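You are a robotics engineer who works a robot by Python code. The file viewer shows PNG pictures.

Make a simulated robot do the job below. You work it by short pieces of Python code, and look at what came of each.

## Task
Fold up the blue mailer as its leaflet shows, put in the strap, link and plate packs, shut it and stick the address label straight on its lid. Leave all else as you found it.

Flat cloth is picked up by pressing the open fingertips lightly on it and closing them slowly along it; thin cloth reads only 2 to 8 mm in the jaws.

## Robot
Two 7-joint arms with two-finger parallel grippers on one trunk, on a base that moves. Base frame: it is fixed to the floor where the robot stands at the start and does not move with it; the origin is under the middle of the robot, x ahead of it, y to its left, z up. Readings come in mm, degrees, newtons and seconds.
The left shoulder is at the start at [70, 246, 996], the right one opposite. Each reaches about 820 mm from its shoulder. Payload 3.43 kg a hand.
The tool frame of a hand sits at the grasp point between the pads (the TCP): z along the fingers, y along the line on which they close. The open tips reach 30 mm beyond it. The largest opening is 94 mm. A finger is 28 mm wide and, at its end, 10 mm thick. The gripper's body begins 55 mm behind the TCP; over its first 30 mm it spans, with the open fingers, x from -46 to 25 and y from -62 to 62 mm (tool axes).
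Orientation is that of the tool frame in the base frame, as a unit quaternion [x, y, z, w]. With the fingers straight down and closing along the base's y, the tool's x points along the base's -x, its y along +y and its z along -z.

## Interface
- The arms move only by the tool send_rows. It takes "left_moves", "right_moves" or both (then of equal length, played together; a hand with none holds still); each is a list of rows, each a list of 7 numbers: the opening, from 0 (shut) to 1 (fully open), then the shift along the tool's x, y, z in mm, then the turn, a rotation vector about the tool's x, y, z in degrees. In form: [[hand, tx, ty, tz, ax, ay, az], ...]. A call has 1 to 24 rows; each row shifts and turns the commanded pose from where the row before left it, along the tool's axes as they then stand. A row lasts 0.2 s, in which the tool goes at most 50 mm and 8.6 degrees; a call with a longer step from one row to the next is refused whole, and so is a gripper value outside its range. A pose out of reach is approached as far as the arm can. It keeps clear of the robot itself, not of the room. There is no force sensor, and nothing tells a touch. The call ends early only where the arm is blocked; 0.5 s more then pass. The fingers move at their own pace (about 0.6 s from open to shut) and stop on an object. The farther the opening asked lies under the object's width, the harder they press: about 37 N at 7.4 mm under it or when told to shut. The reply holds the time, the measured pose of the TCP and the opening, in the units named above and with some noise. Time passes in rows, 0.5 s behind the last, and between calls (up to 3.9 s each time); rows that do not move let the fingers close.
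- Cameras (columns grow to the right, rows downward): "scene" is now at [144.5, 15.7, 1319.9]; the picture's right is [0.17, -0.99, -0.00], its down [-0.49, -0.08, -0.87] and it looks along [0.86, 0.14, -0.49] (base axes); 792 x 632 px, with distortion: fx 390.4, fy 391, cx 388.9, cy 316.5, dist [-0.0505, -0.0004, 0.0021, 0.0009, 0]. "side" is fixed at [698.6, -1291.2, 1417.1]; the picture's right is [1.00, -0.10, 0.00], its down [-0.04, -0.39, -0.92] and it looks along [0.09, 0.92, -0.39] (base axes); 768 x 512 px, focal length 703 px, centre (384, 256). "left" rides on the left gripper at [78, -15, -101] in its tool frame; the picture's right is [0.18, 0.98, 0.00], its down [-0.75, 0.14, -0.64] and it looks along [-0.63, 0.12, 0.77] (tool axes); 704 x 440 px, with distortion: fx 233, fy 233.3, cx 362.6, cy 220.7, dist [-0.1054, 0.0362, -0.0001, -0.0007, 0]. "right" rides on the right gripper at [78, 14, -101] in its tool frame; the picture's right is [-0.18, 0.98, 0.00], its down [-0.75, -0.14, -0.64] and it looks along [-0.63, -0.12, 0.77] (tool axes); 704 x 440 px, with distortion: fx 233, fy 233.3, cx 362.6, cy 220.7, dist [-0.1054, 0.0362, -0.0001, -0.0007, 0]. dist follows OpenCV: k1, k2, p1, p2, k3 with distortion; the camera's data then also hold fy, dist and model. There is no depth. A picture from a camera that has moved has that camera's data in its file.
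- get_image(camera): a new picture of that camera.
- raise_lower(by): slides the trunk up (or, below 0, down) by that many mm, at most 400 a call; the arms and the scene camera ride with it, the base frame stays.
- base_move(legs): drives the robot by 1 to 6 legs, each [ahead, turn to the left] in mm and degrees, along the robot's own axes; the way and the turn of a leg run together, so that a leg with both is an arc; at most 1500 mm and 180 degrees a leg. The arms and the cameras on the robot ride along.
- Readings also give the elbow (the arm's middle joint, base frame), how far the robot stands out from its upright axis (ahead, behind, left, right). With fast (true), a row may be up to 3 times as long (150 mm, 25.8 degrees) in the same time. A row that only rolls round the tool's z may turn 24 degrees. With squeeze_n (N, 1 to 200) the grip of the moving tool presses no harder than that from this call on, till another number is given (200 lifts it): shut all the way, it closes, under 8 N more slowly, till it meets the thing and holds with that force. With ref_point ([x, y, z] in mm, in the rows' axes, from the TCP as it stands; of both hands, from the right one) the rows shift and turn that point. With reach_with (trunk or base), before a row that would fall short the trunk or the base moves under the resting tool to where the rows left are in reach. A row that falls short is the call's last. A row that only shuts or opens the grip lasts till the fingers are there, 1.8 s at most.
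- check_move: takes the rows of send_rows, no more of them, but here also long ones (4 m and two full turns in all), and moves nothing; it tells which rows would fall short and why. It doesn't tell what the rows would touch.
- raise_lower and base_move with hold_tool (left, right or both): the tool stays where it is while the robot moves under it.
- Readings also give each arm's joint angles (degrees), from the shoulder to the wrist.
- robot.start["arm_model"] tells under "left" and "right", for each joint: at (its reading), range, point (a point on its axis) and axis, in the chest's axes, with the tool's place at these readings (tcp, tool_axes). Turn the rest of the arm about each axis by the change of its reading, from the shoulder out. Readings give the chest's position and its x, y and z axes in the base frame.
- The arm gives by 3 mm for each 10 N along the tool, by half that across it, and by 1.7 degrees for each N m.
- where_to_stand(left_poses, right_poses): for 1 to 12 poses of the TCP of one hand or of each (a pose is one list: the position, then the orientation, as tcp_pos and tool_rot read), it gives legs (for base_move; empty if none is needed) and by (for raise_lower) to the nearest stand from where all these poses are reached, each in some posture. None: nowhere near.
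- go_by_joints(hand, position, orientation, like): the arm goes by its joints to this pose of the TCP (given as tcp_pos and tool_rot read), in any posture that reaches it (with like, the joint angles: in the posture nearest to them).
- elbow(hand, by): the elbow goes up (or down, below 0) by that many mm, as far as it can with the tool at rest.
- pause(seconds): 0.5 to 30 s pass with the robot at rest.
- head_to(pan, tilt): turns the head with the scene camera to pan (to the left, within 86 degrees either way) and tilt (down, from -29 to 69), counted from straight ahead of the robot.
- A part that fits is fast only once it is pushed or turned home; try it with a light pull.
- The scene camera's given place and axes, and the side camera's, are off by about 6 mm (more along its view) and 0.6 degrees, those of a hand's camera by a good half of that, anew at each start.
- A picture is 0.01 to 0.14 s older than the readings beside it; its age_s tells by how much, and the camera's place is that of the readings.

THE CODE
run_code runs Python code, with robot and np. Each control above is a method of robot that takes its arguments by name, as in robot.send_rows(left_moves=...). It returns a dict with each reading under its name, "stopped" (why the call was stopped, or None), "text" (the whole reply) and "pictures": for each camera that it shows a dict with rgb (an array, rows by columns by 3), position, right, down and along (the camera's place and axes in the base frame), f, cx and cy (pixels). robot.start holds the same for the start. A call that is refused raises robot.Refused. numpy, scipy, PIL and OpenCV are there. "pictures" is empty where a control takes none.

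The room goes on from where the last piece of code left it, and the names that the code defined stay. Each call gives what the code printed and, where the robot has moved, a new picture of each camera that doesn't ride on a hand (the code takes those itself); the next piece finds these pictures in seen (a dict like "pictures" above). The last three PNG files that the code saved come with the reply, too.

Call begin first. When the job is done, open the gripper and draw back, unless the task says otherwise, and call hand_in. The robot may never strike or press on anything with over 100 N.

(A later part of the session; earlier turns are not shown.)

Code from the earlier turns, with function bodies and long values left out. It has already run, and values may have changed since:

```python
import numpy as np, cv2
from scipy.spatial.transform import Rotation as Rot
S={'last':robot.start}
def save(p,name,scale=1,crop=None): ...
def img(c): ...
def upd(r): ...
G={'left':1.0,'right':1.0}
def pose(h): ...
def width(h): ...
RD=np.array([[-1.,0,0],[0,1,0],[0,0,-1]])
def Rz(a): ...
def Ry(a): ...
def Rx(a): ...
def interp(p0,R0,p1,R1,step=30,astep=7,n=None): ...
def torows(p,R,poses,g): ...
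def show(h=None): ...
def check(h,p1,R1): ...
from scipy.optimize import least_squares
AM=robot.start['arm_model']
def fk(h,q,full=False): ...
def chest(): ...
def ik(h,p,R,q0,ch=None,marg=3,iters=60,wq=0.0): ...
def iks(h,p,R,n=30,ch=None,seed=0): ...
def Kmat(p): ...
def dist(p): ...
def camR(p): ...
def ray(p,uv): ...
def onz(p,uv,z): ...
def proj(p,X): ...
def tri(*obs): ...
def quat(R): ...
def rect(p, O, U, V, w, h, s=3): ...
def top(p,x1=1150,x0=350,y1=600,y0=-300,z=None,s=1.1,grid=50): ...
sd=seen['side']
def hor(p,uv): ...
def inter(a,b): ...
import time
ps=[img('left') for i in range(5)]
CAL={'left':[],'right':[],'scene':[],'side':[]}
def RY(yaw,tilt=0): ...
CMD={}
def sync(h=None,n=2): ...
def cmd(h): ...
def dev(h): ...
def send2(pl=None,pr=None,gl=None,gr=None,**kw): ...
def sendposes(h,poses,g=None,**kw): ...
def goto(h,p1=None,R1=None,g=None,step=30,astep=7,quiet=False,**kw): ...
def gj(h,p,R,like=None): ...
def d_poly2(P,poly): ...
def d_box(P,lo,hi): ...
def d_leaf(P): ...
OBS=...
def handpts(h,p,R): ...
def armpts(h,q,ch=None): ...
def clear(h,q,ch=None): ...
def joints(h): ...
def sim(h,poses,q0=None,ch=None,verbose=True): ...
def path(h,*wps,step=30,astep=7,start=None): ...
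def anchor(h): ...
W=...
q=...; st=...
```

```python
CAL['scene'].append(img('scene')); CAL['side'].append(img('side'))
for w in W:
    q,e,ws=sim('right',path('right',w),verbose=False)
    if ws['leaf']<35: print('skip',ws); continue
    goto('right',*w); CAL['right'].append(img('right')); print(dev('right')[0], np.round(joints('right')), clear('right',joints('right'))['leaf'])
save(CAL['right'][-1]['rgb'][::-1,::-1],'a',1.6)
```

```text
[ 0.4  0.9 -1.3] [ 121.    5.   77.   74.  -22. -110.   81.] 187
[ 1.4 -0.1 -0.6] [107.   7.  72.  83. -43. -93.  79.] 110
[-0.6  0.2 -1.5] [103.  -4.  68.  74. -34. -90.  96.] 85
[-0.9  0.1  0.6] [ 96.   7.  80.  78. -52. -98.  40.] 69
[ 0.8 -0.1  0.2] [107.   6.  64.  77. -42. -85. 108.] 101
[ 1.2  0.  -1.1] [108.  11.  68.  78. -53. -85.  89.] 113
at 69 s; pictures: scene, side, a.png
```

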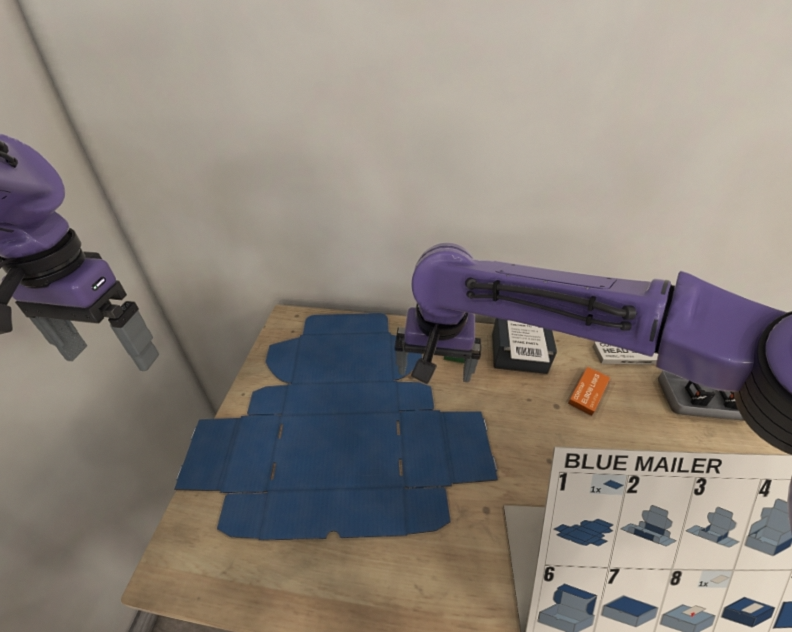

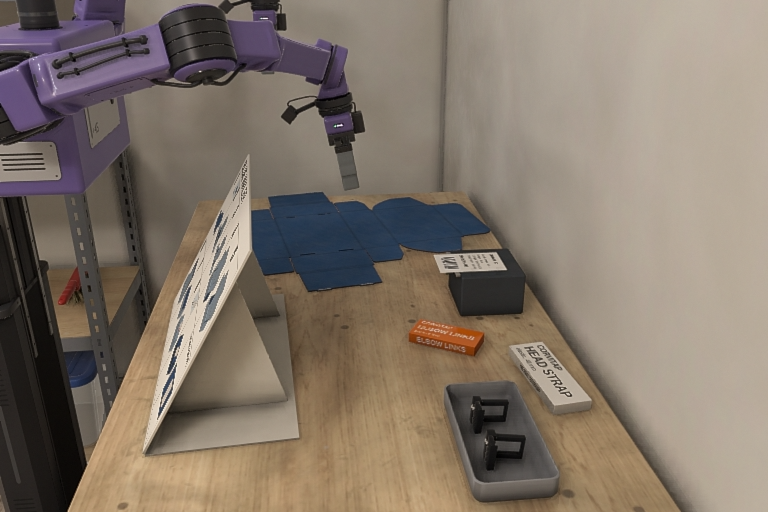

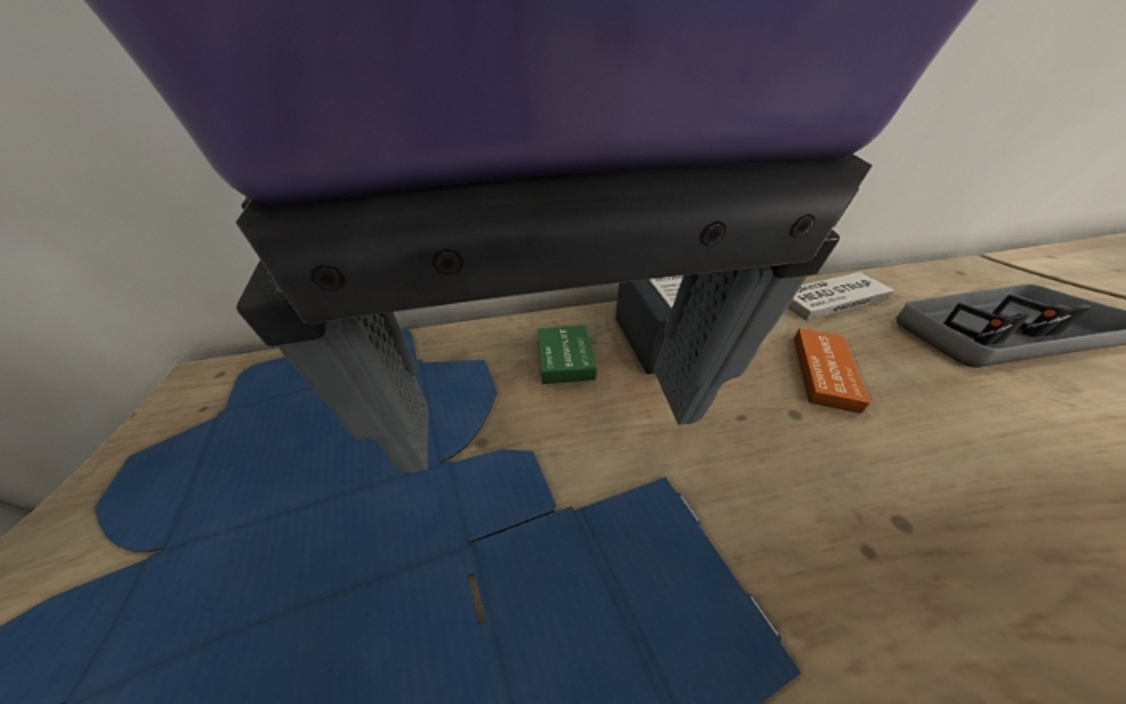

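```python
COR={k:np.zeros(6) for k in CAL}
def fix(p,name,c=None):
    c=COR[name] if c is None else c
    M=camR(p); q=dict(p); q['position']=np.array(p['position'])+M.T@c[:3]
    M2=Rot.from_rotvec(np.radians(c[3:])).as_matrix()@M
    q['right'],q['down'],q['along']=M2; return q
def gmask(name,shape):
    m=np.full(shape[:2],255,np.uint8)
    if name=='left': poly=[(100,0),(1030,0),(900,220),(870,330),(740,470),(660,475),(660,310),(450,290),(450,425),(380,425),(240,260),(210,130)]
    elif name=='right': poly=[(70,0),(1000,0),(880,200),(830,290),(710,435),(650,435),(650,300),(440,330),(440,480),(385,480),(225,320),(220,190)]
    else: return m
    poly=np.array(poly)/1.6; poly=np.c_[703-poly[:,0],439-poly[:,1]]
    cv2.fillPoly(m,[poly.astype(np.int32)],0); m[:3]=0;m[-3:]=0;m[:,:3]=0;m[:,-3:]=0; return m
views=[(n,p) for n in CAL for p in CAL[n]]
X1,X0,Y1,Y0=1070,410,415,-130
def rectv(n,p,z):
    q=fix(p,n); a=rect(q,[X1,Y1,z],[0,-1,0],[-1,0,0],Y1-Y0,X1-X0,1.5)
    q2=dict(q); q2['rgb']=gmask(n,p['rgb'].shape); m=rect(q2,[X1,Y1,z],[0,-1,0],[-1,0,0],Y1-Y0,X1-X0,1.5)>250
    g=np.log(a.astype('f4').mean(2)+10); g=cv2.GaussianBlur(g,(0,0),1.5)-cv2.GaussianBlur(g,(0,0),7)
    return g,m,q
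def matches(z,srch=18):
    Rv=[rectv(n,p,z) for n,p in views]; out=[]; w=22
    for i in range(len(views)):
        gi,mi,qi=Rv[i]
        me=cv2.erode(mi.astype('u1'),np.ones((2*w+15,2*w+15),'u1'),borderValue=0)
        pts=cv2.goodFeaturesToTrack(gi,70,0.02,25,mask=me,blockSize=15)
        if pts is None: continue
        for j in range(len(views)):
            if j==i: continue
            gj_,mj,qj=Rv[j]
            for (x,y) in pts[:,0].astype(int):
                s=w+srch
                if y-s<0 or x-s<0 or y+s>=gi.shape[0] or x+s>=gi.shape[1] or not mj[y-s:y+s+1,x-s:x+s+1].all(): continue
                c=cv2.matchTemplate(gj_[y-s:y+s+1,x-s:x+s+1],gi[y-w:y+w+1,x-w:x+w+1],cv2.TM_CCOEFF_NORMED)
                _,mx,_,(a,b)=cv2.minMaxLoc(c)
                if mx<0.8 or a in(0,2*srch) or b in(0,2*srch): continue
                da=0.5*(c[b,a-1]-c[b,a+1])/(c[b,a-1]-2*mx+c[b,a+1]); db=0.5*(c[b-1,a]-c[b+1,a])/(c[b-1,a]-2*mx+c[b+1,a])
                Pi=[X1-y/1.5,Y1-x/1.5,z]; Pj=[X1-(y+b+db-srch)/1.5,Y1-(x+a+da-srch)/1.5,z]
                out.append((i,j,*proj(qi,Pi)[0],*proj(qj,Pj)[0]))
    return np.array(out)
names=list(CAL)
def solve(Mt):
    I=Mt[:,0].astype(int); J=Mt[:,1].astype(int); nv=len(views)
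    def res(x):
        z=x[24]; A=np.zeros((len(Mt),3)); B=A.copy(); wa=np.zeros(len(Mt)); wb=wa.copy()
        for k,(n,p) in enumerate(views):
            q=fix(p,n,x[6*names.index(n):6*names.index(n)+6]+x[25+6*k:31+6*k])
            for sel,col,O,Wt in((I==k,2,A,wa),(J==k,4,B,wb)):
                if sel.any():
                    O[sel]=onz(q,Mt[sel,col:col+2],z); d=O[sel]-q['position']; Wt[sel]=(d**2).sum(1)/np.abs(d[:,2])/q['f']
        r=((A-B)[:,:2]/np.hypot(wa,wb)[:,None]).ravel()/0.5
        r=r/np.sqrt(np.sqrt(1+r*r))
        pri=np.r_[x[:24]/np.tile([3,3,3,.4,.4,.4],4),x[25:]/np.tile([.6,.6,.6,.08,.08,.08],nv)]
        return np.r_[r*0.4,pri]
    x=np.r_[np.concatenate([COR[n] for n in names]),861,np.zeros(6*nv)]
    s=least_squares(res,x,max_nfev=15); return s
t0=time.time(); Mt=matches(861); print(len(Mt),time.time()-t0)
s=solve(Mt); np.set_printoptions(precision=2); print(s.x[:24].reshape(4,6),s.x[24],np.median(np.abs(s.fun[:2*len(Mt)]))/0.4,time.time()-t0); print(s.x[25:].reshape(-1,6))
```

```text
2641 21.096550703048706
[[-0.78 -0.91  3.24  0.35  0.03 -0.08]
 [ 1.18  3.7   2.57 -0.01 -0.04  0.02]
 [-2.58  1.44  7.22  0.12  0.32  0.29]
 [ 0.8  -2.95  0.25  0.3  -0.18  0.1 ]] 855.0060695188614 0.20016910740063773 32.79657483100891
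[[-0.66  0.71  0.27  0.07  0.05  0.05]
 [ 0.19 -0.23  0.34 -0.01 -0.08  0.02]
 [-0.04  0.22 -0.34  0.02  0.08 -0.01]
 [-0.33 -0.2  -0.17 -0.03  0.01  0.06]
 [ 0.   -0.27 -0.18 -0.04 -0.01 -0.1 ]
 [ 1.25 -0.58 -0.18 -0.05 -0.06 -0.07]
 [-0.44  0.31  0.38  0.05  0.    0.04]
 [ 0.19 -0.13 -0.38 -0.03 -0.03 -0.  ]
 [ 0.14 -0.88  0.03 -0.08 -0.01  0.02]
 [-0.63 -0.13 -0.27 -0.02  0.04  0.05]
 [ 0.56  0.15 -0.17 -0.   -0.04 -0.11]
 [ 0.2   0.32  0.22  0.04 -0.03  0.05]
 [-0.41  0.82  0.67  0.09  0.07 -0.02]
 [-0.1   0.06  0.29  0.    0.01  0.01]
 [ 0.03 -0.12  0.01  0.01 -0.01  0.  ]]
at 69 s; pictures: none, as the robot has not moved
```

```python
for i,n in enumerate(names): COR[n]=s.x[6*i:6*i+6].copy()
np.set_printoptions(precision=1)
goto('right',[700,0,1120],RY(20,0),g=0)
ps=path('left',([560,380,1050],RY(-10,0)),([490,330,920],RY(-10,-10)))
sim('left',ps)
ps=path('left',([600,380,1050],RY(-10,0)),([540,385,920],RY(-10,0)))
sim('left',ps)
ps=path('left',([700,380,1050],RY(0,0)),([770,395,920],RY(0,0)))
sim('left',ps)
save(top(fix(CAL['scene'][0],'scene'),x1=1100,x0=380,y1=500,y0=-300,z=856,s=1.3),'a')
```

```text
sim left err 0.0 q [140, -1, -16, 136, 31, -19, -45] {}
sim left err 0.0 q [142, 12, -23, 129, 28, -15, -55] {}
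sim left err 0.0 q [115, 3, -22, 74, 40, -53, -17] {}
at 70 s; pictures: scene, side, a.png
```

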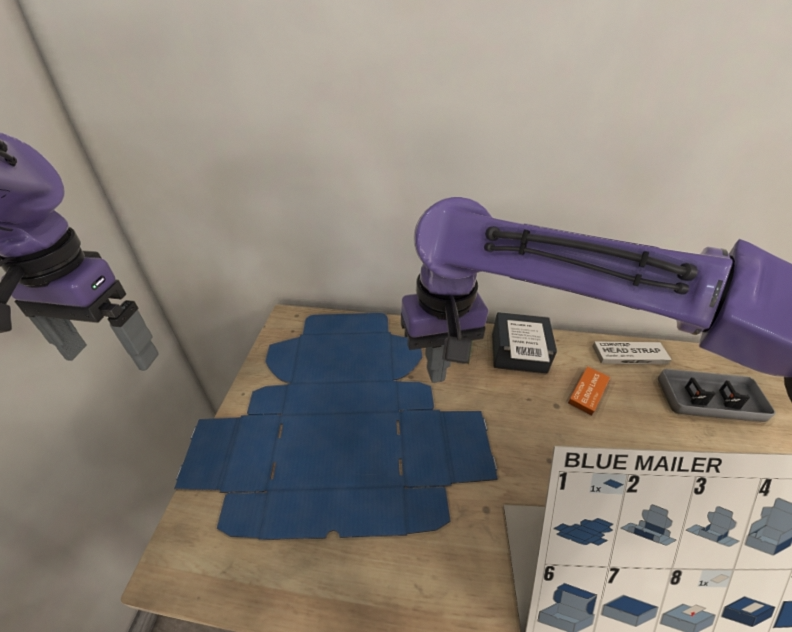

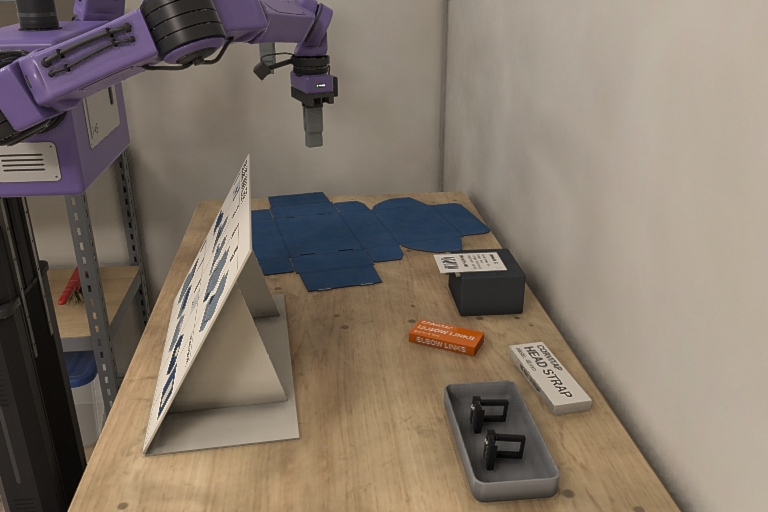

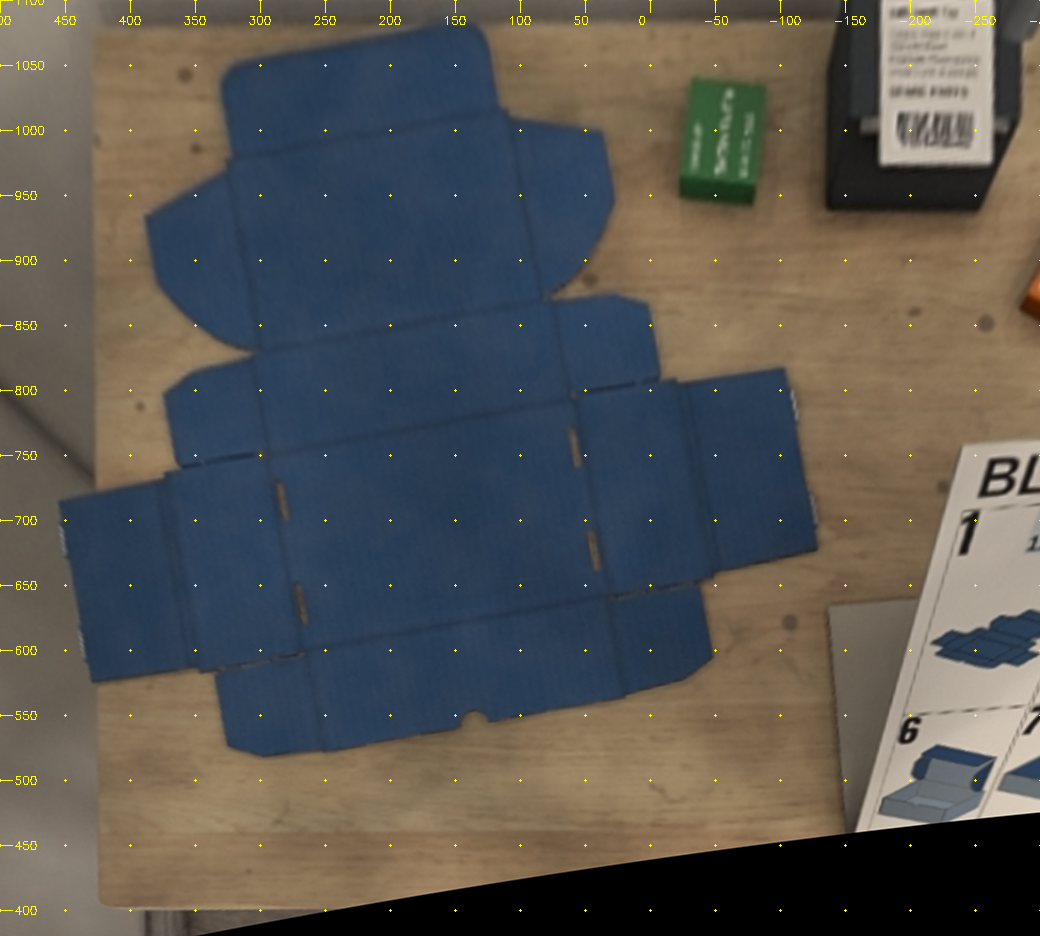

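```python
def touch(h,d,maxd,stepmm=1.0,thr=2.0,verbose=True):
    d=np.array(d,float); d/=np.linalg.norm(d); p0,R=cmd(h); b=dev(h)[0]@d; log=[]
    for i in range(1,int(maxd/stepmm)+1):
        sendposes(h,[(p0+d*stepmm*i,R)]); e=b-dev(h)[0]@d; log.append((round(float(cmd(h)[0]@d),1),round(float(pose(h)[0]@d),1)))
        if e>thr: break
    if verbose: print(log)
    return log
show()
goto('left',[700,380,1050],RY(0,0),g=0); goto('left',[775,400,900],RY(0,0),step=25); upd(robot.pause(seconds=0.5)); print(dev('left'))
touch('left',[0,0,-1],22,thr=2.5); show('left')
pl=img('left'); save(pl['rgb'][::-1,::-1],'a',1.6)
goto('left',[775,400,920])
```

```text
left [ 601.3  397.9 1200.7] z [0.0, -0.0, -1.0] y [0.0, 1.0, 0.0] w 94.0 J [169, -10, -32, 112, 37, -77, -16] elb [345.6, 210.2, 1502.5]
right [ 700.4    0.1 1119.9] z [0.0, 0.0, -1.0] y [-0.34, 0.94, 0.0] w 0.1 J [114, 14, 74, 84, -35, -100, 76] elb [533.3, -291.3, 1335.6]
t 70.4 chest [199.1, -0.3, 1226.1] base [200.6, 0.3, -0.3]
(array([-1.5,  0.4,  0. ]), array([-0.1,  0.2, -0.3]))
[(-899.0, -899.3), (-898.0, -898.5), (-897.0, -897.7), (-896.0, -895.8), (-895.0, -894.9), (-894.0, -895.0), (-893.0, -893.8), (-892.0, -893.0), (-891.0, -892.0), (-890.0, -890.5), (-889.0, -890.5), (-888.0, -887.0), (-887.0, -886.9), (-886.0, -886.2), (-885.0, -885.9), (-884.0, -884.5), (-883.0, -884.4), (-882.0, -881.0), (-881.0, -880.0), (-880.0, -879.9), (-879.0, -879.9), (-878.0, -879.9)]
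left [773.9 400.7 879.9] z [-0.0, -0.0, -1.0] y [0.01, 1.0, -0.0] w 0.1 J [108, 6, -20, 67, 40, -52, -17] elb [549.6, 282.8, 1289.0]
t 86.1 chest [198.1, -0.5, 1228.2] base [200.6, 0.3, -0.3]
at 87 s; pictures: scene, side, a.png
```

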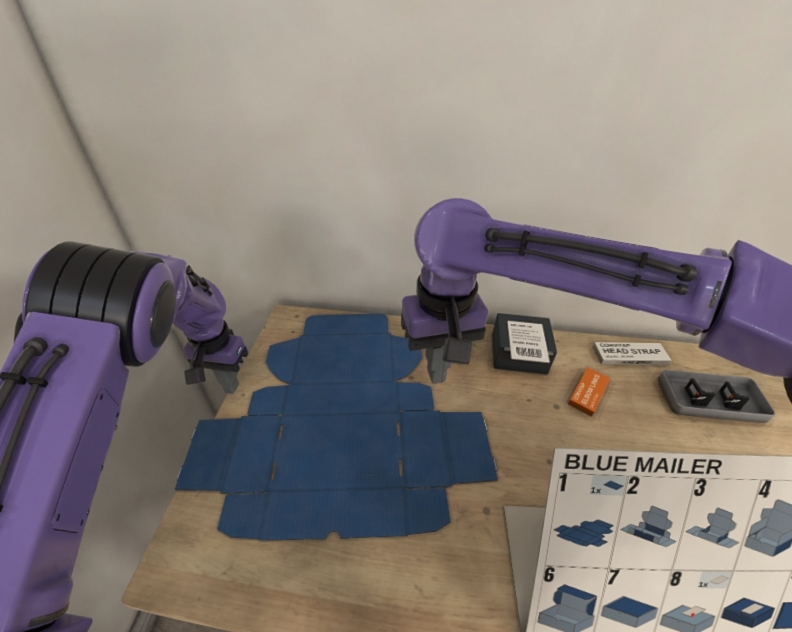

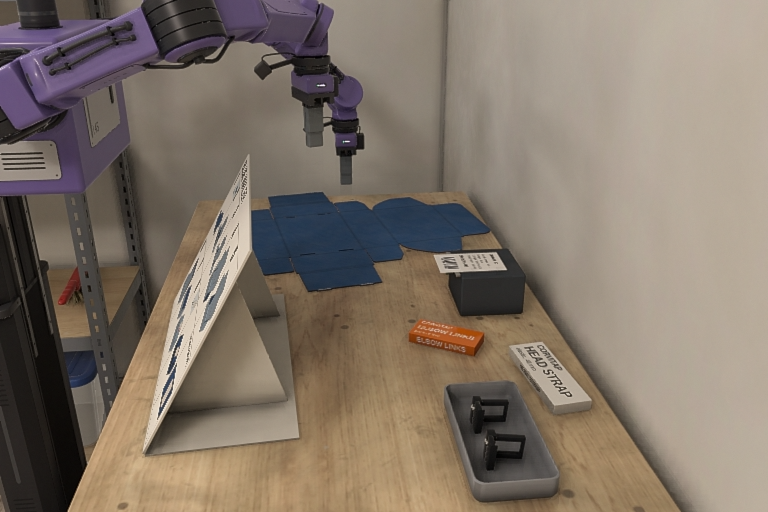

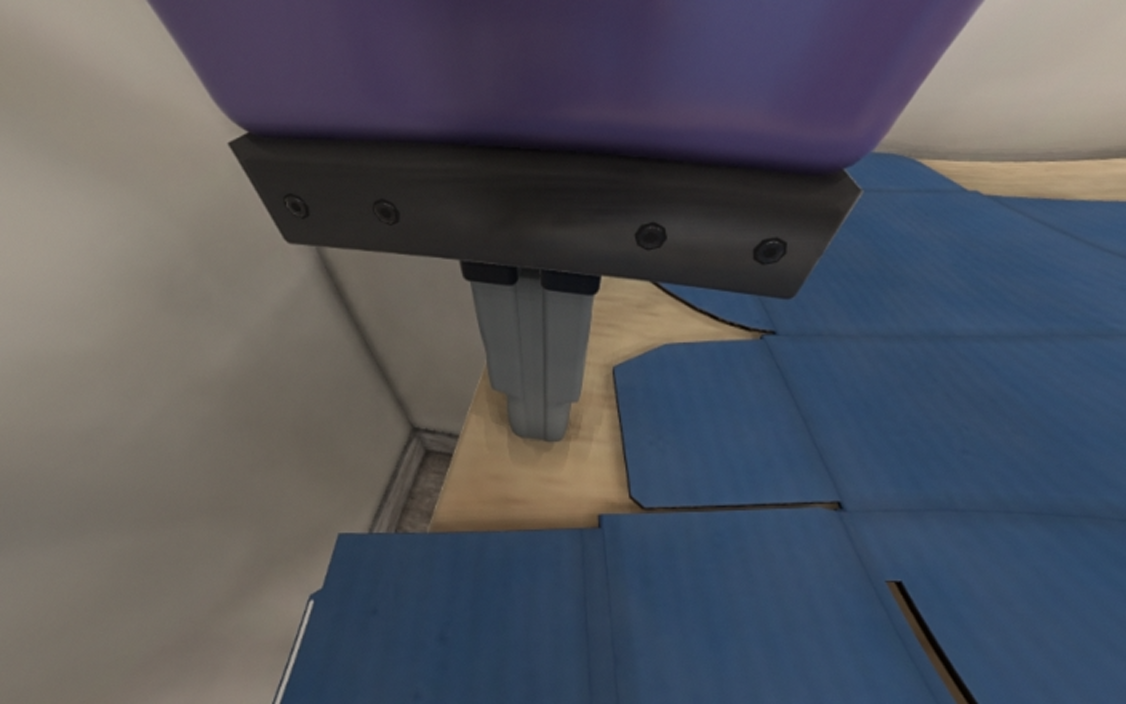

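```python
goto('left',[775,400,884],step=15); upd(robot.pause(seconds=0.5)); print(dev('left'))
touch('left',[0,0,-1],14,thr=3.5); show('left')
goto('left',[775,400,920]); goto('left',[700,220,920]); goto('left',[700,220,890],step=15); upd(robot.pause(seconds=0.5)); print(dev('left'))
touch('left',[0,0,-1],18,thr=3.5); show('left')
pl=img('left'); save(pl['rgb'][::-1,::-1],'a',1.6)
goto('left',[700,220,930])
```

```text
(array([-0.6,  0.9,  0.2]), array([-0.1,  0.2, -0.3]))
[(-883.0, -882.7), (-882.0, -882.6), (-881.0, -883.0), (-880.0, -881.2), (-879.0, -879.9), (-878.0, -879.9), (-877.0, -879.9), (-876.0, -879.9)]
left [775.6 399.7 879.9] z [0.0, -0.0, -1.0] y [0.0, 1.0, 0.0] w 0.1 J [108, 6, -20, 67, 38, -52, -16] elb [549.5, 285.6, 1289.5]
t 92.5 chest [198.2, -1.4, 1228.1] base [200.6, 0.3, -0.3]
  dev left [-1.   2.1  1.6] [-0.1  0.2 -0.1]
  dev left [1.7 2.5 1.5] [-0.   0.  -0.1]
(array([ 1.4,  0.1, -0.5]), array([ 0. ,  0.1, -0.1]))
[(-889.0, -888.4), (-888.0, -887.9), (-887.0, -887.9), (-886.0, -885.6), (-885.0, -885.5), (-884.0, -885.3), (-883.0, -884.4), (-882.0, -882.6), (-881.0, -882.6), (-880.0, -882.6), (-879.0, -882.6)]
left [699.3 220.3 882.6] z [0.0, 0.0, -1.0] y [0.0, 1.0, 0.0] w 0.1 J [123, -12, -6, 97, 33, -32, -7] elb [518.1, 184.9, 1356.6]
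t 103.3 chest [195.4, -0.7, 1226.3] base [200.6, 0.3, -0.3]
at 104 s; pictures: scene, side, a.png
```

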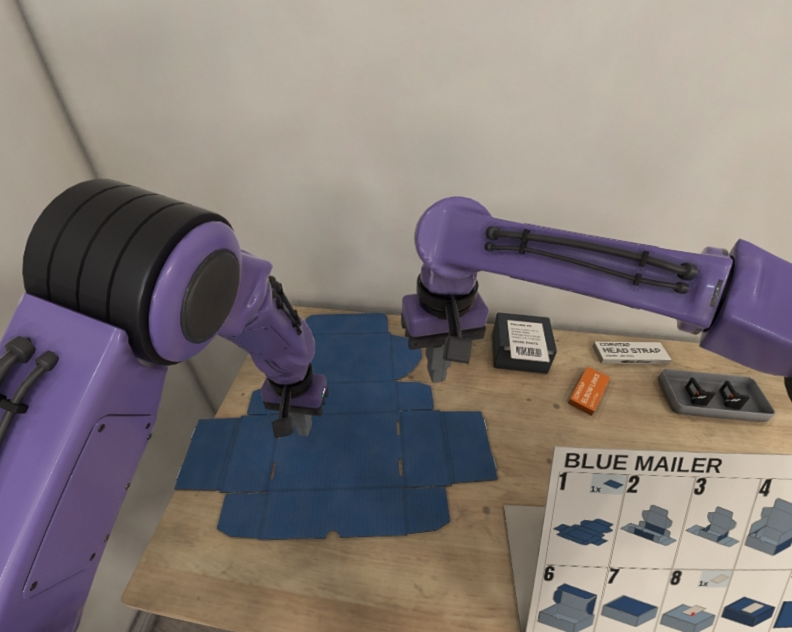

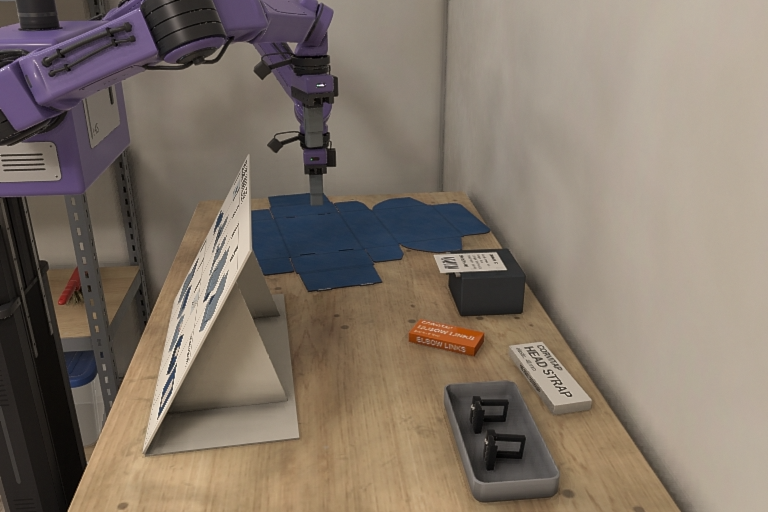

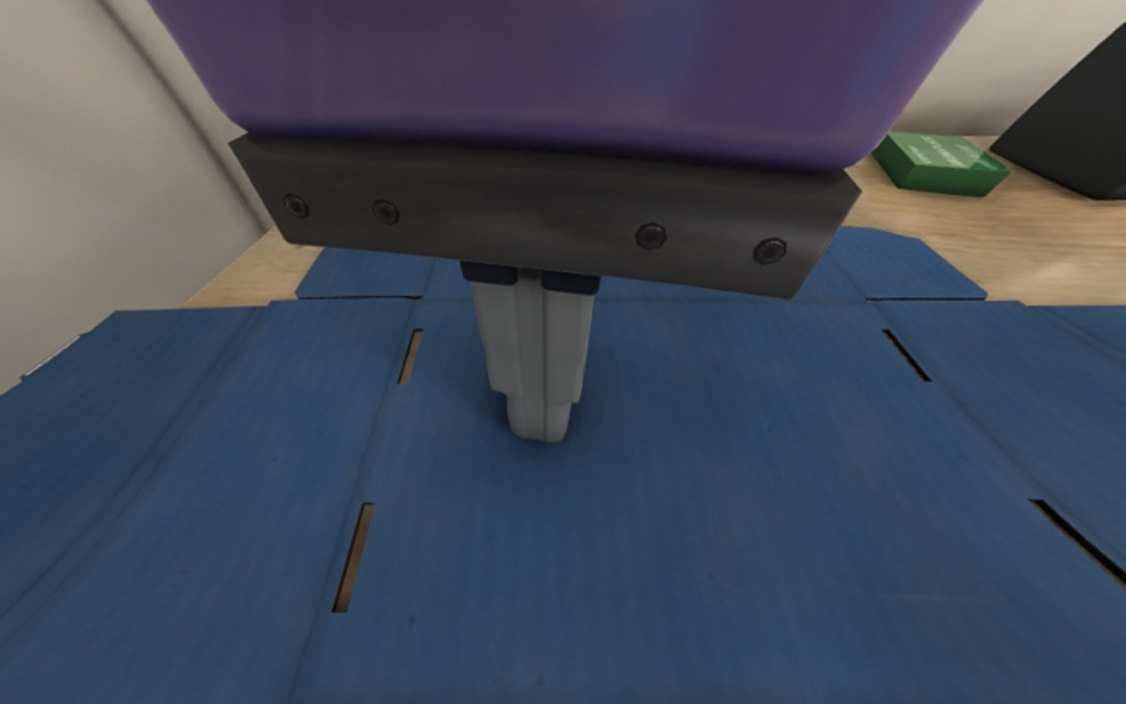

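```python
TZ=850.; BZ=852.7
Mt=matches(852,srch=12)
def isblue(p,uv,w=7):
    u,v=int(uv[0]),int(uv[1]); a=p['rgb'][max(0,v-w):v+w+1,max(0,u-w):u+w+1].astype(int); return ((a[...,2]-a[...,0])>15).mean()>0.1
ZM=np.array([BZ-0.4 if isblue(views[int(m[0])][1],m[2:4]) else TZ for m in Mt]); print((ZM>851).mean())
def solve(Mt):
    I=Mt[:,0].astype(int); J=Mt[:,1].astype(int); nv=len(views)
    def res(x):
        A=np.zeros((len(Mt),3)); B=A.copy(); wa=np.zeros(len(Mt)); wb=wa.copy()
        for k,(n,p) in enumerate(views):
            q=fix(p,n,x[6*names.index(n):6*names.index(n)+6]+x[25+6*k:31+6*k])
            for sel,col,O,Wt in((I==k,2,A,wa),(J==k,4,B,wb)):
                if sel.any():
                    O[sel]=onz(q,Mt[sel,col:col+2],ZM[sel]+x[24]); d=O[sel]-q['position']; Wt[sel]=(d**2).sum(1)/np.abs(d[:,2])/q['f']
        r=((A-B)[:,:2]/np.hypot(wa,wb)[:,None]).ravel()/0.5
        r=r/np.sqrt(np.sqrt(1+r*r))
        pri=np.r_[x[:24]/np.tile([3,3,3,.4,.4,.4],4),x[25:]/np.tile([.6,.6,.6,.08,.08,.08],nv),x[24]/0.1]
        return np.r_[r*0.4,pri]
    x=np.r_[np.concatenate([COR[n] for n in names]),0,np.zeros(6*nv)]
    return least_squares(res,x,max_nfev=15)
s=solve(Mt); np.set_printoptions(precision=2); print(s.x[:24].reshape(4,6),s.x[24],np.median(np.abs(s.fun[:2*len(Mt)]))/0.4); print(s.x[25:].reshape(-1,6)[:,:3].std(0))
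for i,n in enumerate(names): COR[n]=s.x[6*i:6*i+6].copy()
q=fix(pl,'left'); tip=np.array([[699.3-14,220.3+dy,852.6] for dy in(-10,0,10)]); uv=proj(q,tip); print((np.array([703,439])-uv)*1.6+0.3)
np.set_printoptions(precision=1)
VF=[fix(p,n,COR[n]+s.x[25+6*k:31+6*k]) for k,(n,p) in enumerate(views)]
# mosaic
def mosaic(O,U,V,w,h,sc,idx):
    acc=0; ws=0
    for k in idx:
        q=VF[k]; n=views[k][0]; a=rect(q,O,U,V,w,h,sc).astype('f4'); q2=dict(q); q2['rgb']=gmask(n,q['rgb'].shape); m=rect(q2,O,U,V,w,h,sc)>250
        c,r=np.meshgrid(np.arange(m.shape[1])/sc,np.arange(m.shape[0])/sc); X=np.array(O)+c[...,None]*np.array(U)+r[...,None]*np.array(V)-q['position']
        wt=m*(q['f']*np.abs(X[...,2])/(X**2).sum(2))**5*np.minimum(1,cv2.distanceTransform(m.astype('u1'),cv2.DIST_L2,3)/20)
        acc=acc+a*wt[...,None]; ws=ws+wt
    return (acc/(ws[...,None]+1e-12)).clip(0,255).astype('u1')
th=np.radians(10.3); U_=np.array([np.cos(th),np.sin(th),0]); V_=np.array([-np.sin(th),np.cos(th),0]); C0=np.array([697,162,BZ])
M=mosaic(C0+U_*400+V_*320,-V_,-U_,640,580,2,range(14))
M=np.clip(M.astype('f4')*1.6,0,255).astype('u1'); save(M,'a')
```

```text
0.8737426292056886
[[-0.78 -2.3   5.06  0.33  0.02 -0.13]
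 [ 1.25  2.51  4.57 -0.09 -0.02 -0.  ]
 [-2.04  2.35  8.28  0.18  0.34  0.22]
 [ 1.26 -0.01 -0.52  0.26 -0.16  0.08]] 0.012100861775851984 0.1857374179905317
[0.49 0.41 0.31]
[[565.05 444.01]
 [538.54 439.63]
 [512.48 435.23]]
at 104 s; pictures: a.png
```

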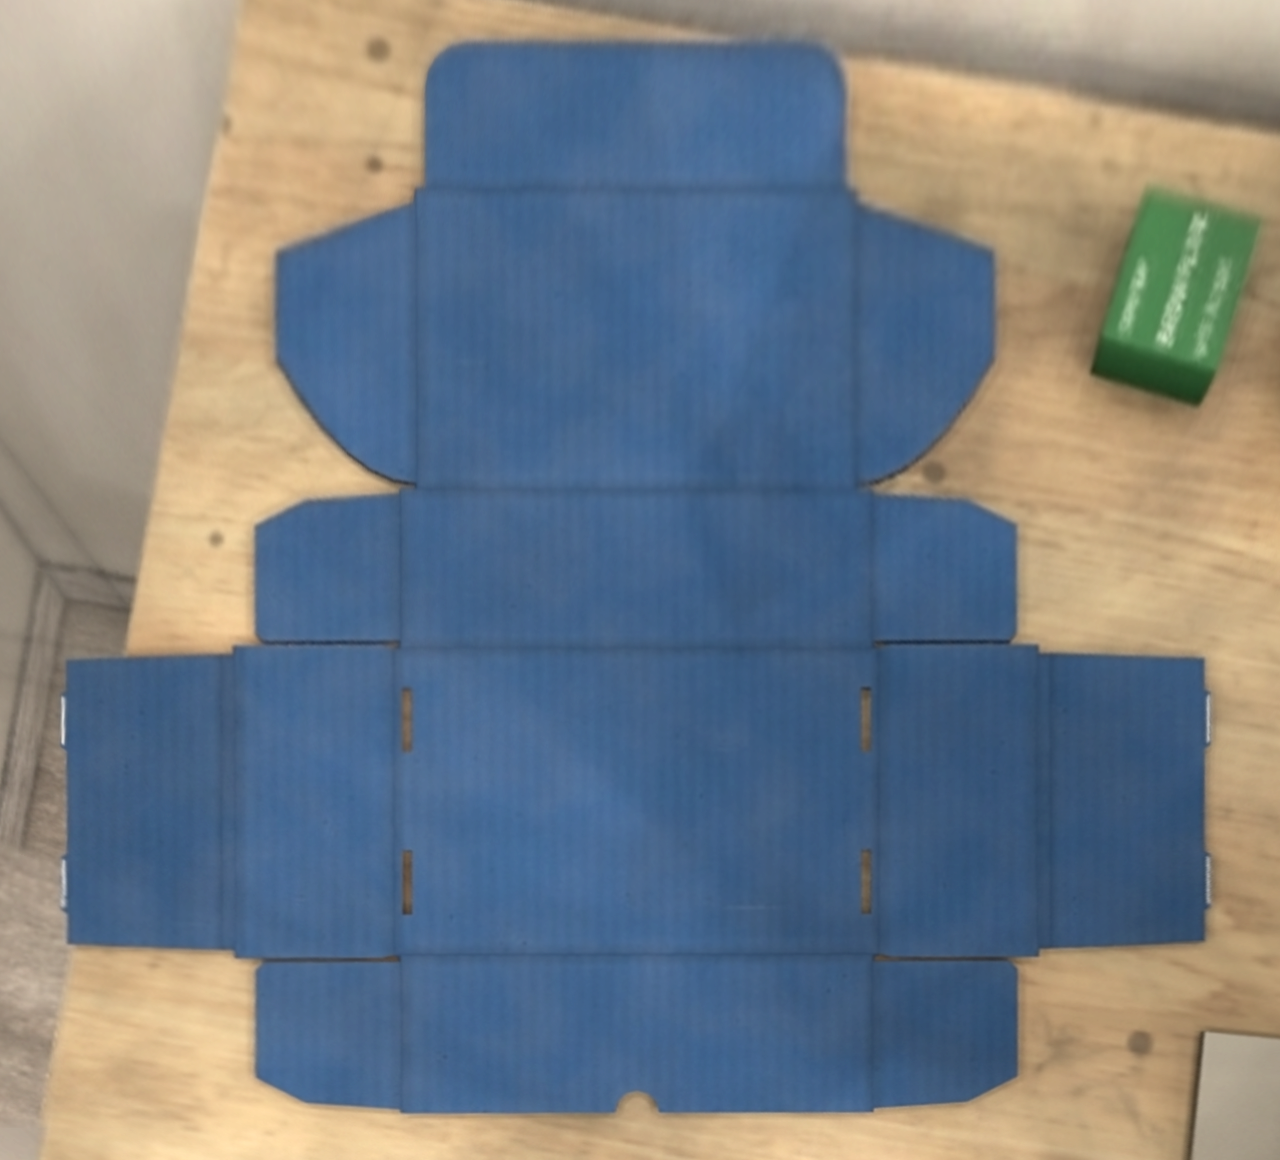

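```python
def img(c):
    r=robot.get_image(camera=c); return fix(r['pictures'][c],c)
BX={'x':696.2,'y':163.6,'yaw':10.4,'z':0.,'roll':0.,'pitch':0.}
def BR(b=None):
    b=BX if b is None else b
    return Rz(b['yaw'])@Ry(b['pitch'])@Rx(b['roll'])
def B(u,v,w,b=None):
    b=BX if b is None else b
    return np.array([b['x'],b['y'],TZ+b['z']])+BR(b)@np.array([u,v,w],float)
def toB(P): return (np.array(P,float)-np.array([BX['x'],BX['y'],TZ+BX['z']]))@BR()
def mir(L): return [(u,-v) for u,v in L]
ear=[(3.5,118),(3.5,186.5),(7.5,190.5),(61,190.5),(74,166),(77,118)]
dust=[(158.5,110.3),(164,130),(180,152),(220.5,179.8),(274,179.8),(298,110.3)]
PAN={'base':(None,None,None,[(-76.5,-120.3),(76.5,-120.3),(76.5,120.3),(-76.5,120.3)]),
 'F':('base',(-76.5,0),(0,1),[(-76.5,-118),(-76.5,118),(-155,118),(-155,10),(-145,0),(-155,-10),(-155,-118)]),
 'K':('base',(76.5,0),(0,-1),[(76.5,-118),(76.5,118),(156,118),(156,-118)]),
 'lid':('K',(156,0),(0,-1),[(156,-110.3),(156,110.3),(307,110.3),(307,-110.3)]),
 'tuck':('lid',(307,0),(0,-1),[(307,-105),(307,105),(360,105),(374,99),(379.5,86),(379.5,-86),(374,-99),(360,-105)])}
for sn,sg in(('L',1),('R',-1)):
    m=(lambda L:L) if sg>0 else mir
    PAN['eF'+sn]=('F',(0,118*sg),(sg,0),m([(-76.5-a,b) for a,b in ear]))
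    PAN['eK'+sn]=('K',(0,118*sg),(sg,0),m([(76.5+a,b) for a,b in ear]))
    PAN['d'+sn]=('lid',(0,110.3*sg),(sg,0),m(dust))
    PAN['S'+sn]=('base',(0,120.3*sg),(sg,0),m([(-77.5,120.3),(77.5,120.3),(77.5,200.8),(-77.5,200.8)]))
    PAN['sp'+sn]=('S'+sn,(0,200.8*sg),(sg,0),m([(-73,200.8),(73,200.8),(73,207.5),(-73,207.5)]))
    PAN['I'+sn]=('sp'+sn,(0,207.5*sg),(sg,0),m([(-73,207.5),(73,207.5),(71,284.3),(55,284.3),(54,287.5),(28,287.5),(27,284.3),(-27,284.3),(-28,287.5),(-54,287.5),(-55,284.3),(-71,284.3)]))
ANG={k:0. for k in PAN}; HW=1.35
def T(n,A=None,b=None):
    A=ANG if A is None else A
    par,hp,ax,_=PAN[n]
    if par is None: return BR(b),B(0,0,0,b)
    R,t=T(par,A,b); Ri=Rot.from_rotvec(np.array([*ax,0.])*np.radians(A[n])).as_matrix(); p=np.array([*hp,HW])
    return R@Ri, R@(p-Ri@p)+t
def PP(n,u,v,w=HW,A=None,b=None):
    R,t=T(n,A,b); return R@np.array([u,v,w],float)+t
def overlay(p,scale=1.6,crop=None,only=None,flip=False,A=None,gain=1.3,w=HW):
    im=p['rgb']; x0,y0,x1,y1=crop if crop else (0,0,im.shape[1],im.shape[0])
    im=cv2.resize(np.ascontiguousarray(im[y0:y1,x0:x1]),None,fx=scale,fy=scale,interpolation=cv2.INTER_CUBIC); im=np.clip(im*gain,0,255).astype('u1')
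    for n in (PAN if only is None else only):
        R,t=T(n,A); P=np.array([(u,v,w) for u,v in PAN[n][3]])@R.T+t
        for a,b in zip(P,np.roll(P,-1,0)):
            X=a+(b-a)*np.linspace(0,1,max(2,int(np.linalg.norm(b-a)/5)))[:,None]; C=(X-p['position'])@camR(p).T
            X=X[(C[:,2]>10)&(np.hypot(C[:,0],C[:,1])<2.2*C[:,2])]
            if len(X):
                for uv in ((proj(p,X)-[x0,y0]+.5)*scale-.5): cv2.circle(im,(int(round(uv[0])),int(round(uv[1]))),1,(255,255,0),-1)
    return im[::-1,::-1] if flip else im
def RB(yaw=0,tu=0,tv=0):
    # tool down, yawed in the box frame; tips lean toward +u by tu and toward +v by tv
    return Rz(BX['yaw'])@Rx(tv)@Ry(-tu)@Rz(yaw)@RD
def at(P,R,loc=(0,0,30)): return (np.array(P,float)-R@np.array(loc,float),R)
def lowest(R,w=0): return min((R@np.array([x,y,30.]))[2] for x in(-14,14) for y in(-10-w/2,10+w/2))
def ontop(u,v,w,R,op=0):
    P=B(u,v,w); t=R@np.array([0,0,30.]); return (np.array([P[0]-t[0],P[1]-t[1],P[2]-lowest(R,op)]),R)
hold=ontop(5,30,2.7,RB(90,-10,15)); print(hold)
up=(hold[0]+[0,0,60],hold[1])
lift0=at(B(-162,30,0.5),RB(0,0,0),(-14,0,30))
ql,_,_=sim('left',path('left',([620,260,960],RB()),(lift0[0]+[0,0,40],RB()),lift0))
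qr,_,_=sim('right',path('right',(up[0]+[0,-60,60],up[1]),up,hold))
A,r=armpts('left',ql); A2,r2=armpts('right',qr); print((np.linalg.norm(A[:,None]-A2[None],axis=2)-r[:,None]-r2[None]).min())
save(overlay(fix(seen['scene'],'scene'),2.5,(150,290,550,560)),'a')
```

```text
(array([702.2, 187.4, 886.5]), array([[ 0.2, -1. , -0.2],
       [-1. , -0.2,  0.2],
       [-0.3,  0.2, -1. ]]))
sim left err 0.0 q [135, -14, 13, 133, 38, -1, -8] {'table': 75}
sim right err 12.6 q [71, -22, 90, 30, -61, -88, -27] {'leaf': 10, 'table': 65}
63.65072478636558
at 104 s; pictures: a.png
```

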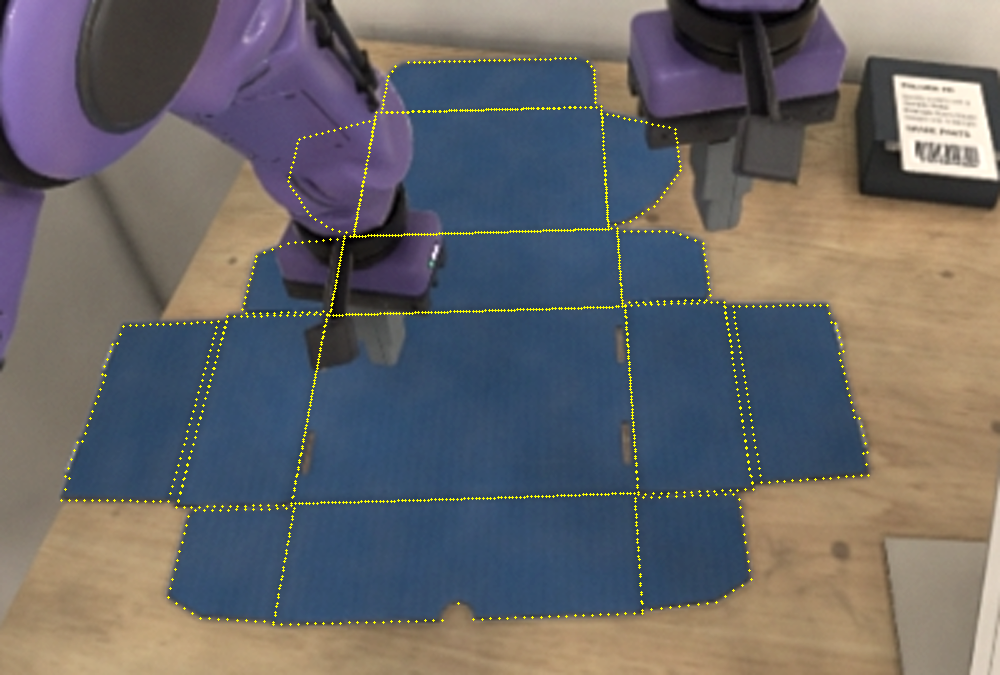

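```python
goto('left',[700,300,1050],RY(0,0))
ps=path('right',([600,20,1150],RY(90,0)),([600,20,1150],RY(170,0)))
q,e,w=sim('right',ps)
if e<2 and w['leaf']>30:
    sendposes('right',ps,g=1); p=img('right'); save(p['rgb'][::-1,::-1],'a',1.6); show('right')
p2=img('left'); save(p2['rgb'][::-1,::-1],'b',1.6)
```

```text
sim right err 0.2 q [92, 16, 106, 102, -34, -135, -33] {'leaf': 62}
right [ 599.5   19.6 1147.9] z [-0.0, 0.0, -1.0] y [-0.17, -0.98, -0.0] w 93.8 J [91, 16, 107, 102, -35, -135, -33] elb [554.7, -299.0, 1245.3]
t 110.9 chest [198.8, -1.3, 1226.7] base [200.6, 0.3, -0.3]
at 111 s; pictures: scene, side, a.png, b.png
```

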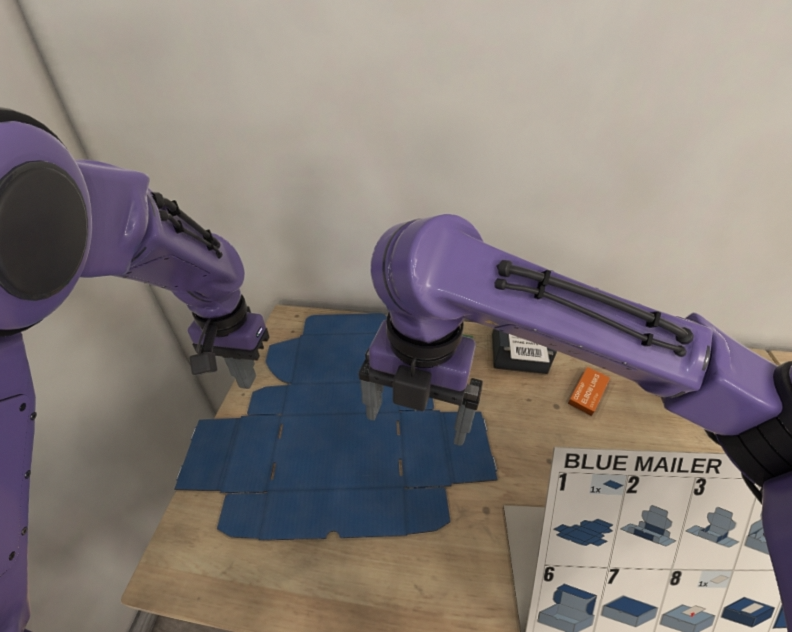

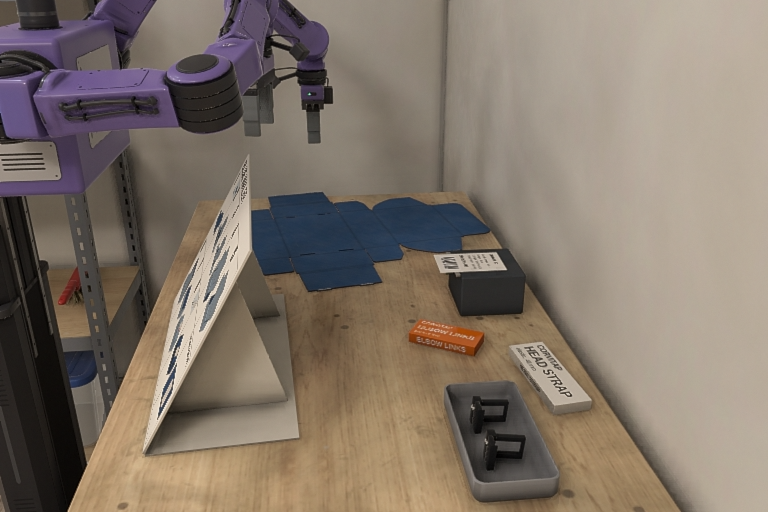

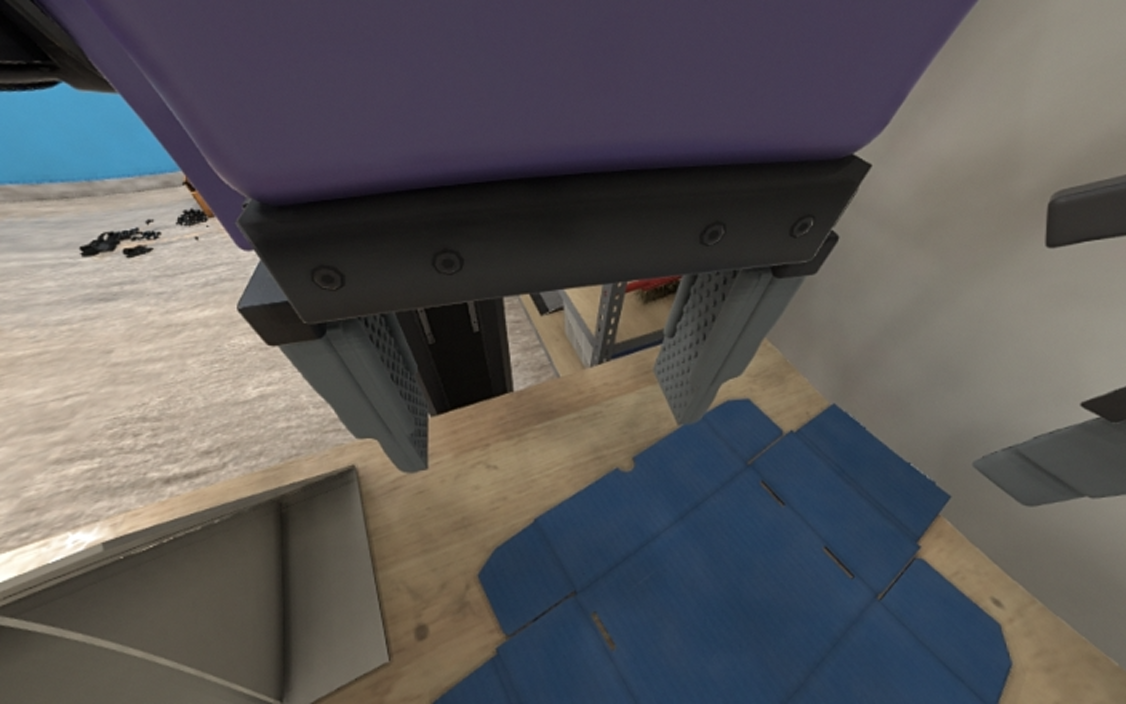

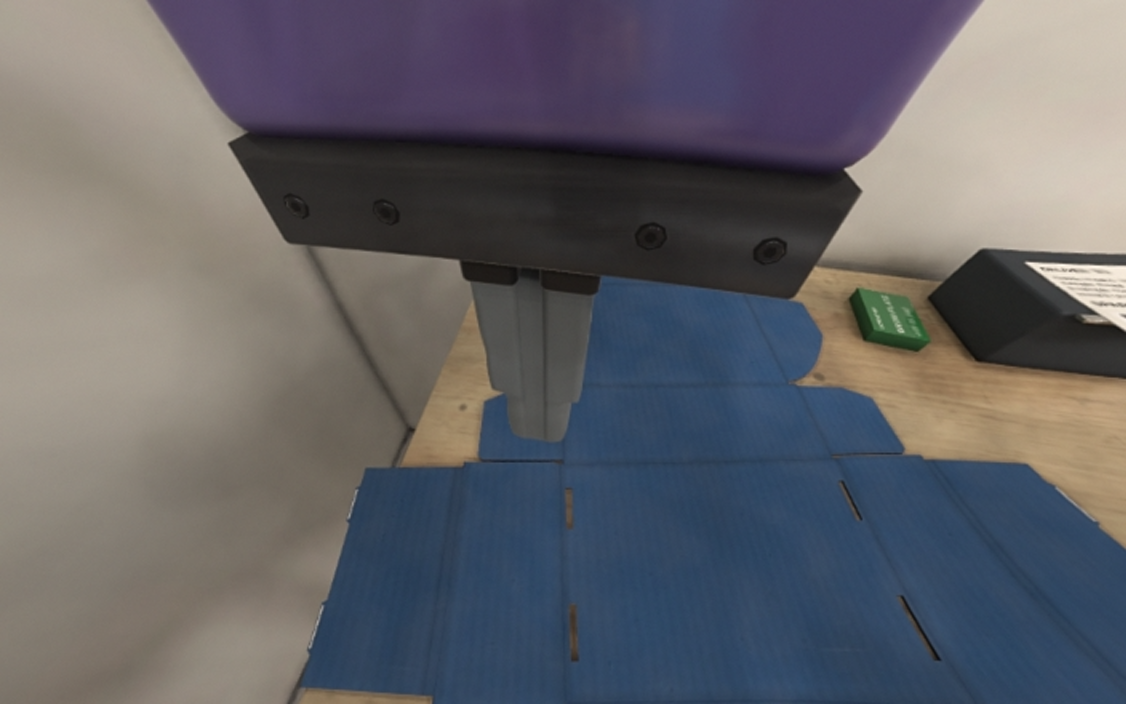

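```python
def unflip(uv,s=1.6): return (703-(uv[0]+.5)/s+.5,439-(uv[1]+.5)/s+.5)
print('post',inter(hor(p,unflip((605,330))),hor(fix(sd,'side'),(86,250))))
goto('right',[640,0,1150],RY(40,0),g=0)
r=upd(robot.raise_lower(by=25))
r=upd(robot.base_move(legs=[[60,0],[0,12]])); print(r['stopped'],r['stands out']); sync(); anchor('left'); anchor('right'); show()
print(clear('left',joints('left')),clear('right',joints('right')))
r=upd(robot.head_to(pan=3,tilt=55))
```

```text
post [134.6 357.5]
None [557.0, 272.0, 353.0, 377.0]
left [ 685.9  397.4 1077.3] z [0.0, 0.0, -1.0] y [-0.21, 0.98, 0.0] w 0.1 J [147, -6, -13, 103, 31, -54, -5] elb [459.1, 266.9, 1476.7]
right [ 690.4   94.6 1175.8] z [-0.0, 0.0, -1.0] y [-0.79, 0.61, 0.0] w 0.0 J [121, 18, 75, 96, -30, -100, 63] elb [633.3, -234.7, 1392.1]
t 121.7 chest [258.2, 0.3, 1249.7] base [256.0, 1.5, 12.2]
{'leaf': 447, 'shelf': 80, 'wallL': 311, 'wallB': 337, 'table': 273, 'disp': 536} {'leaf': 148, 'shelf': 520, 'wallL': 597, 'wallB': 324, 'table': 328, 'disp': 368}
at 123 s; pictures: scene, side
```

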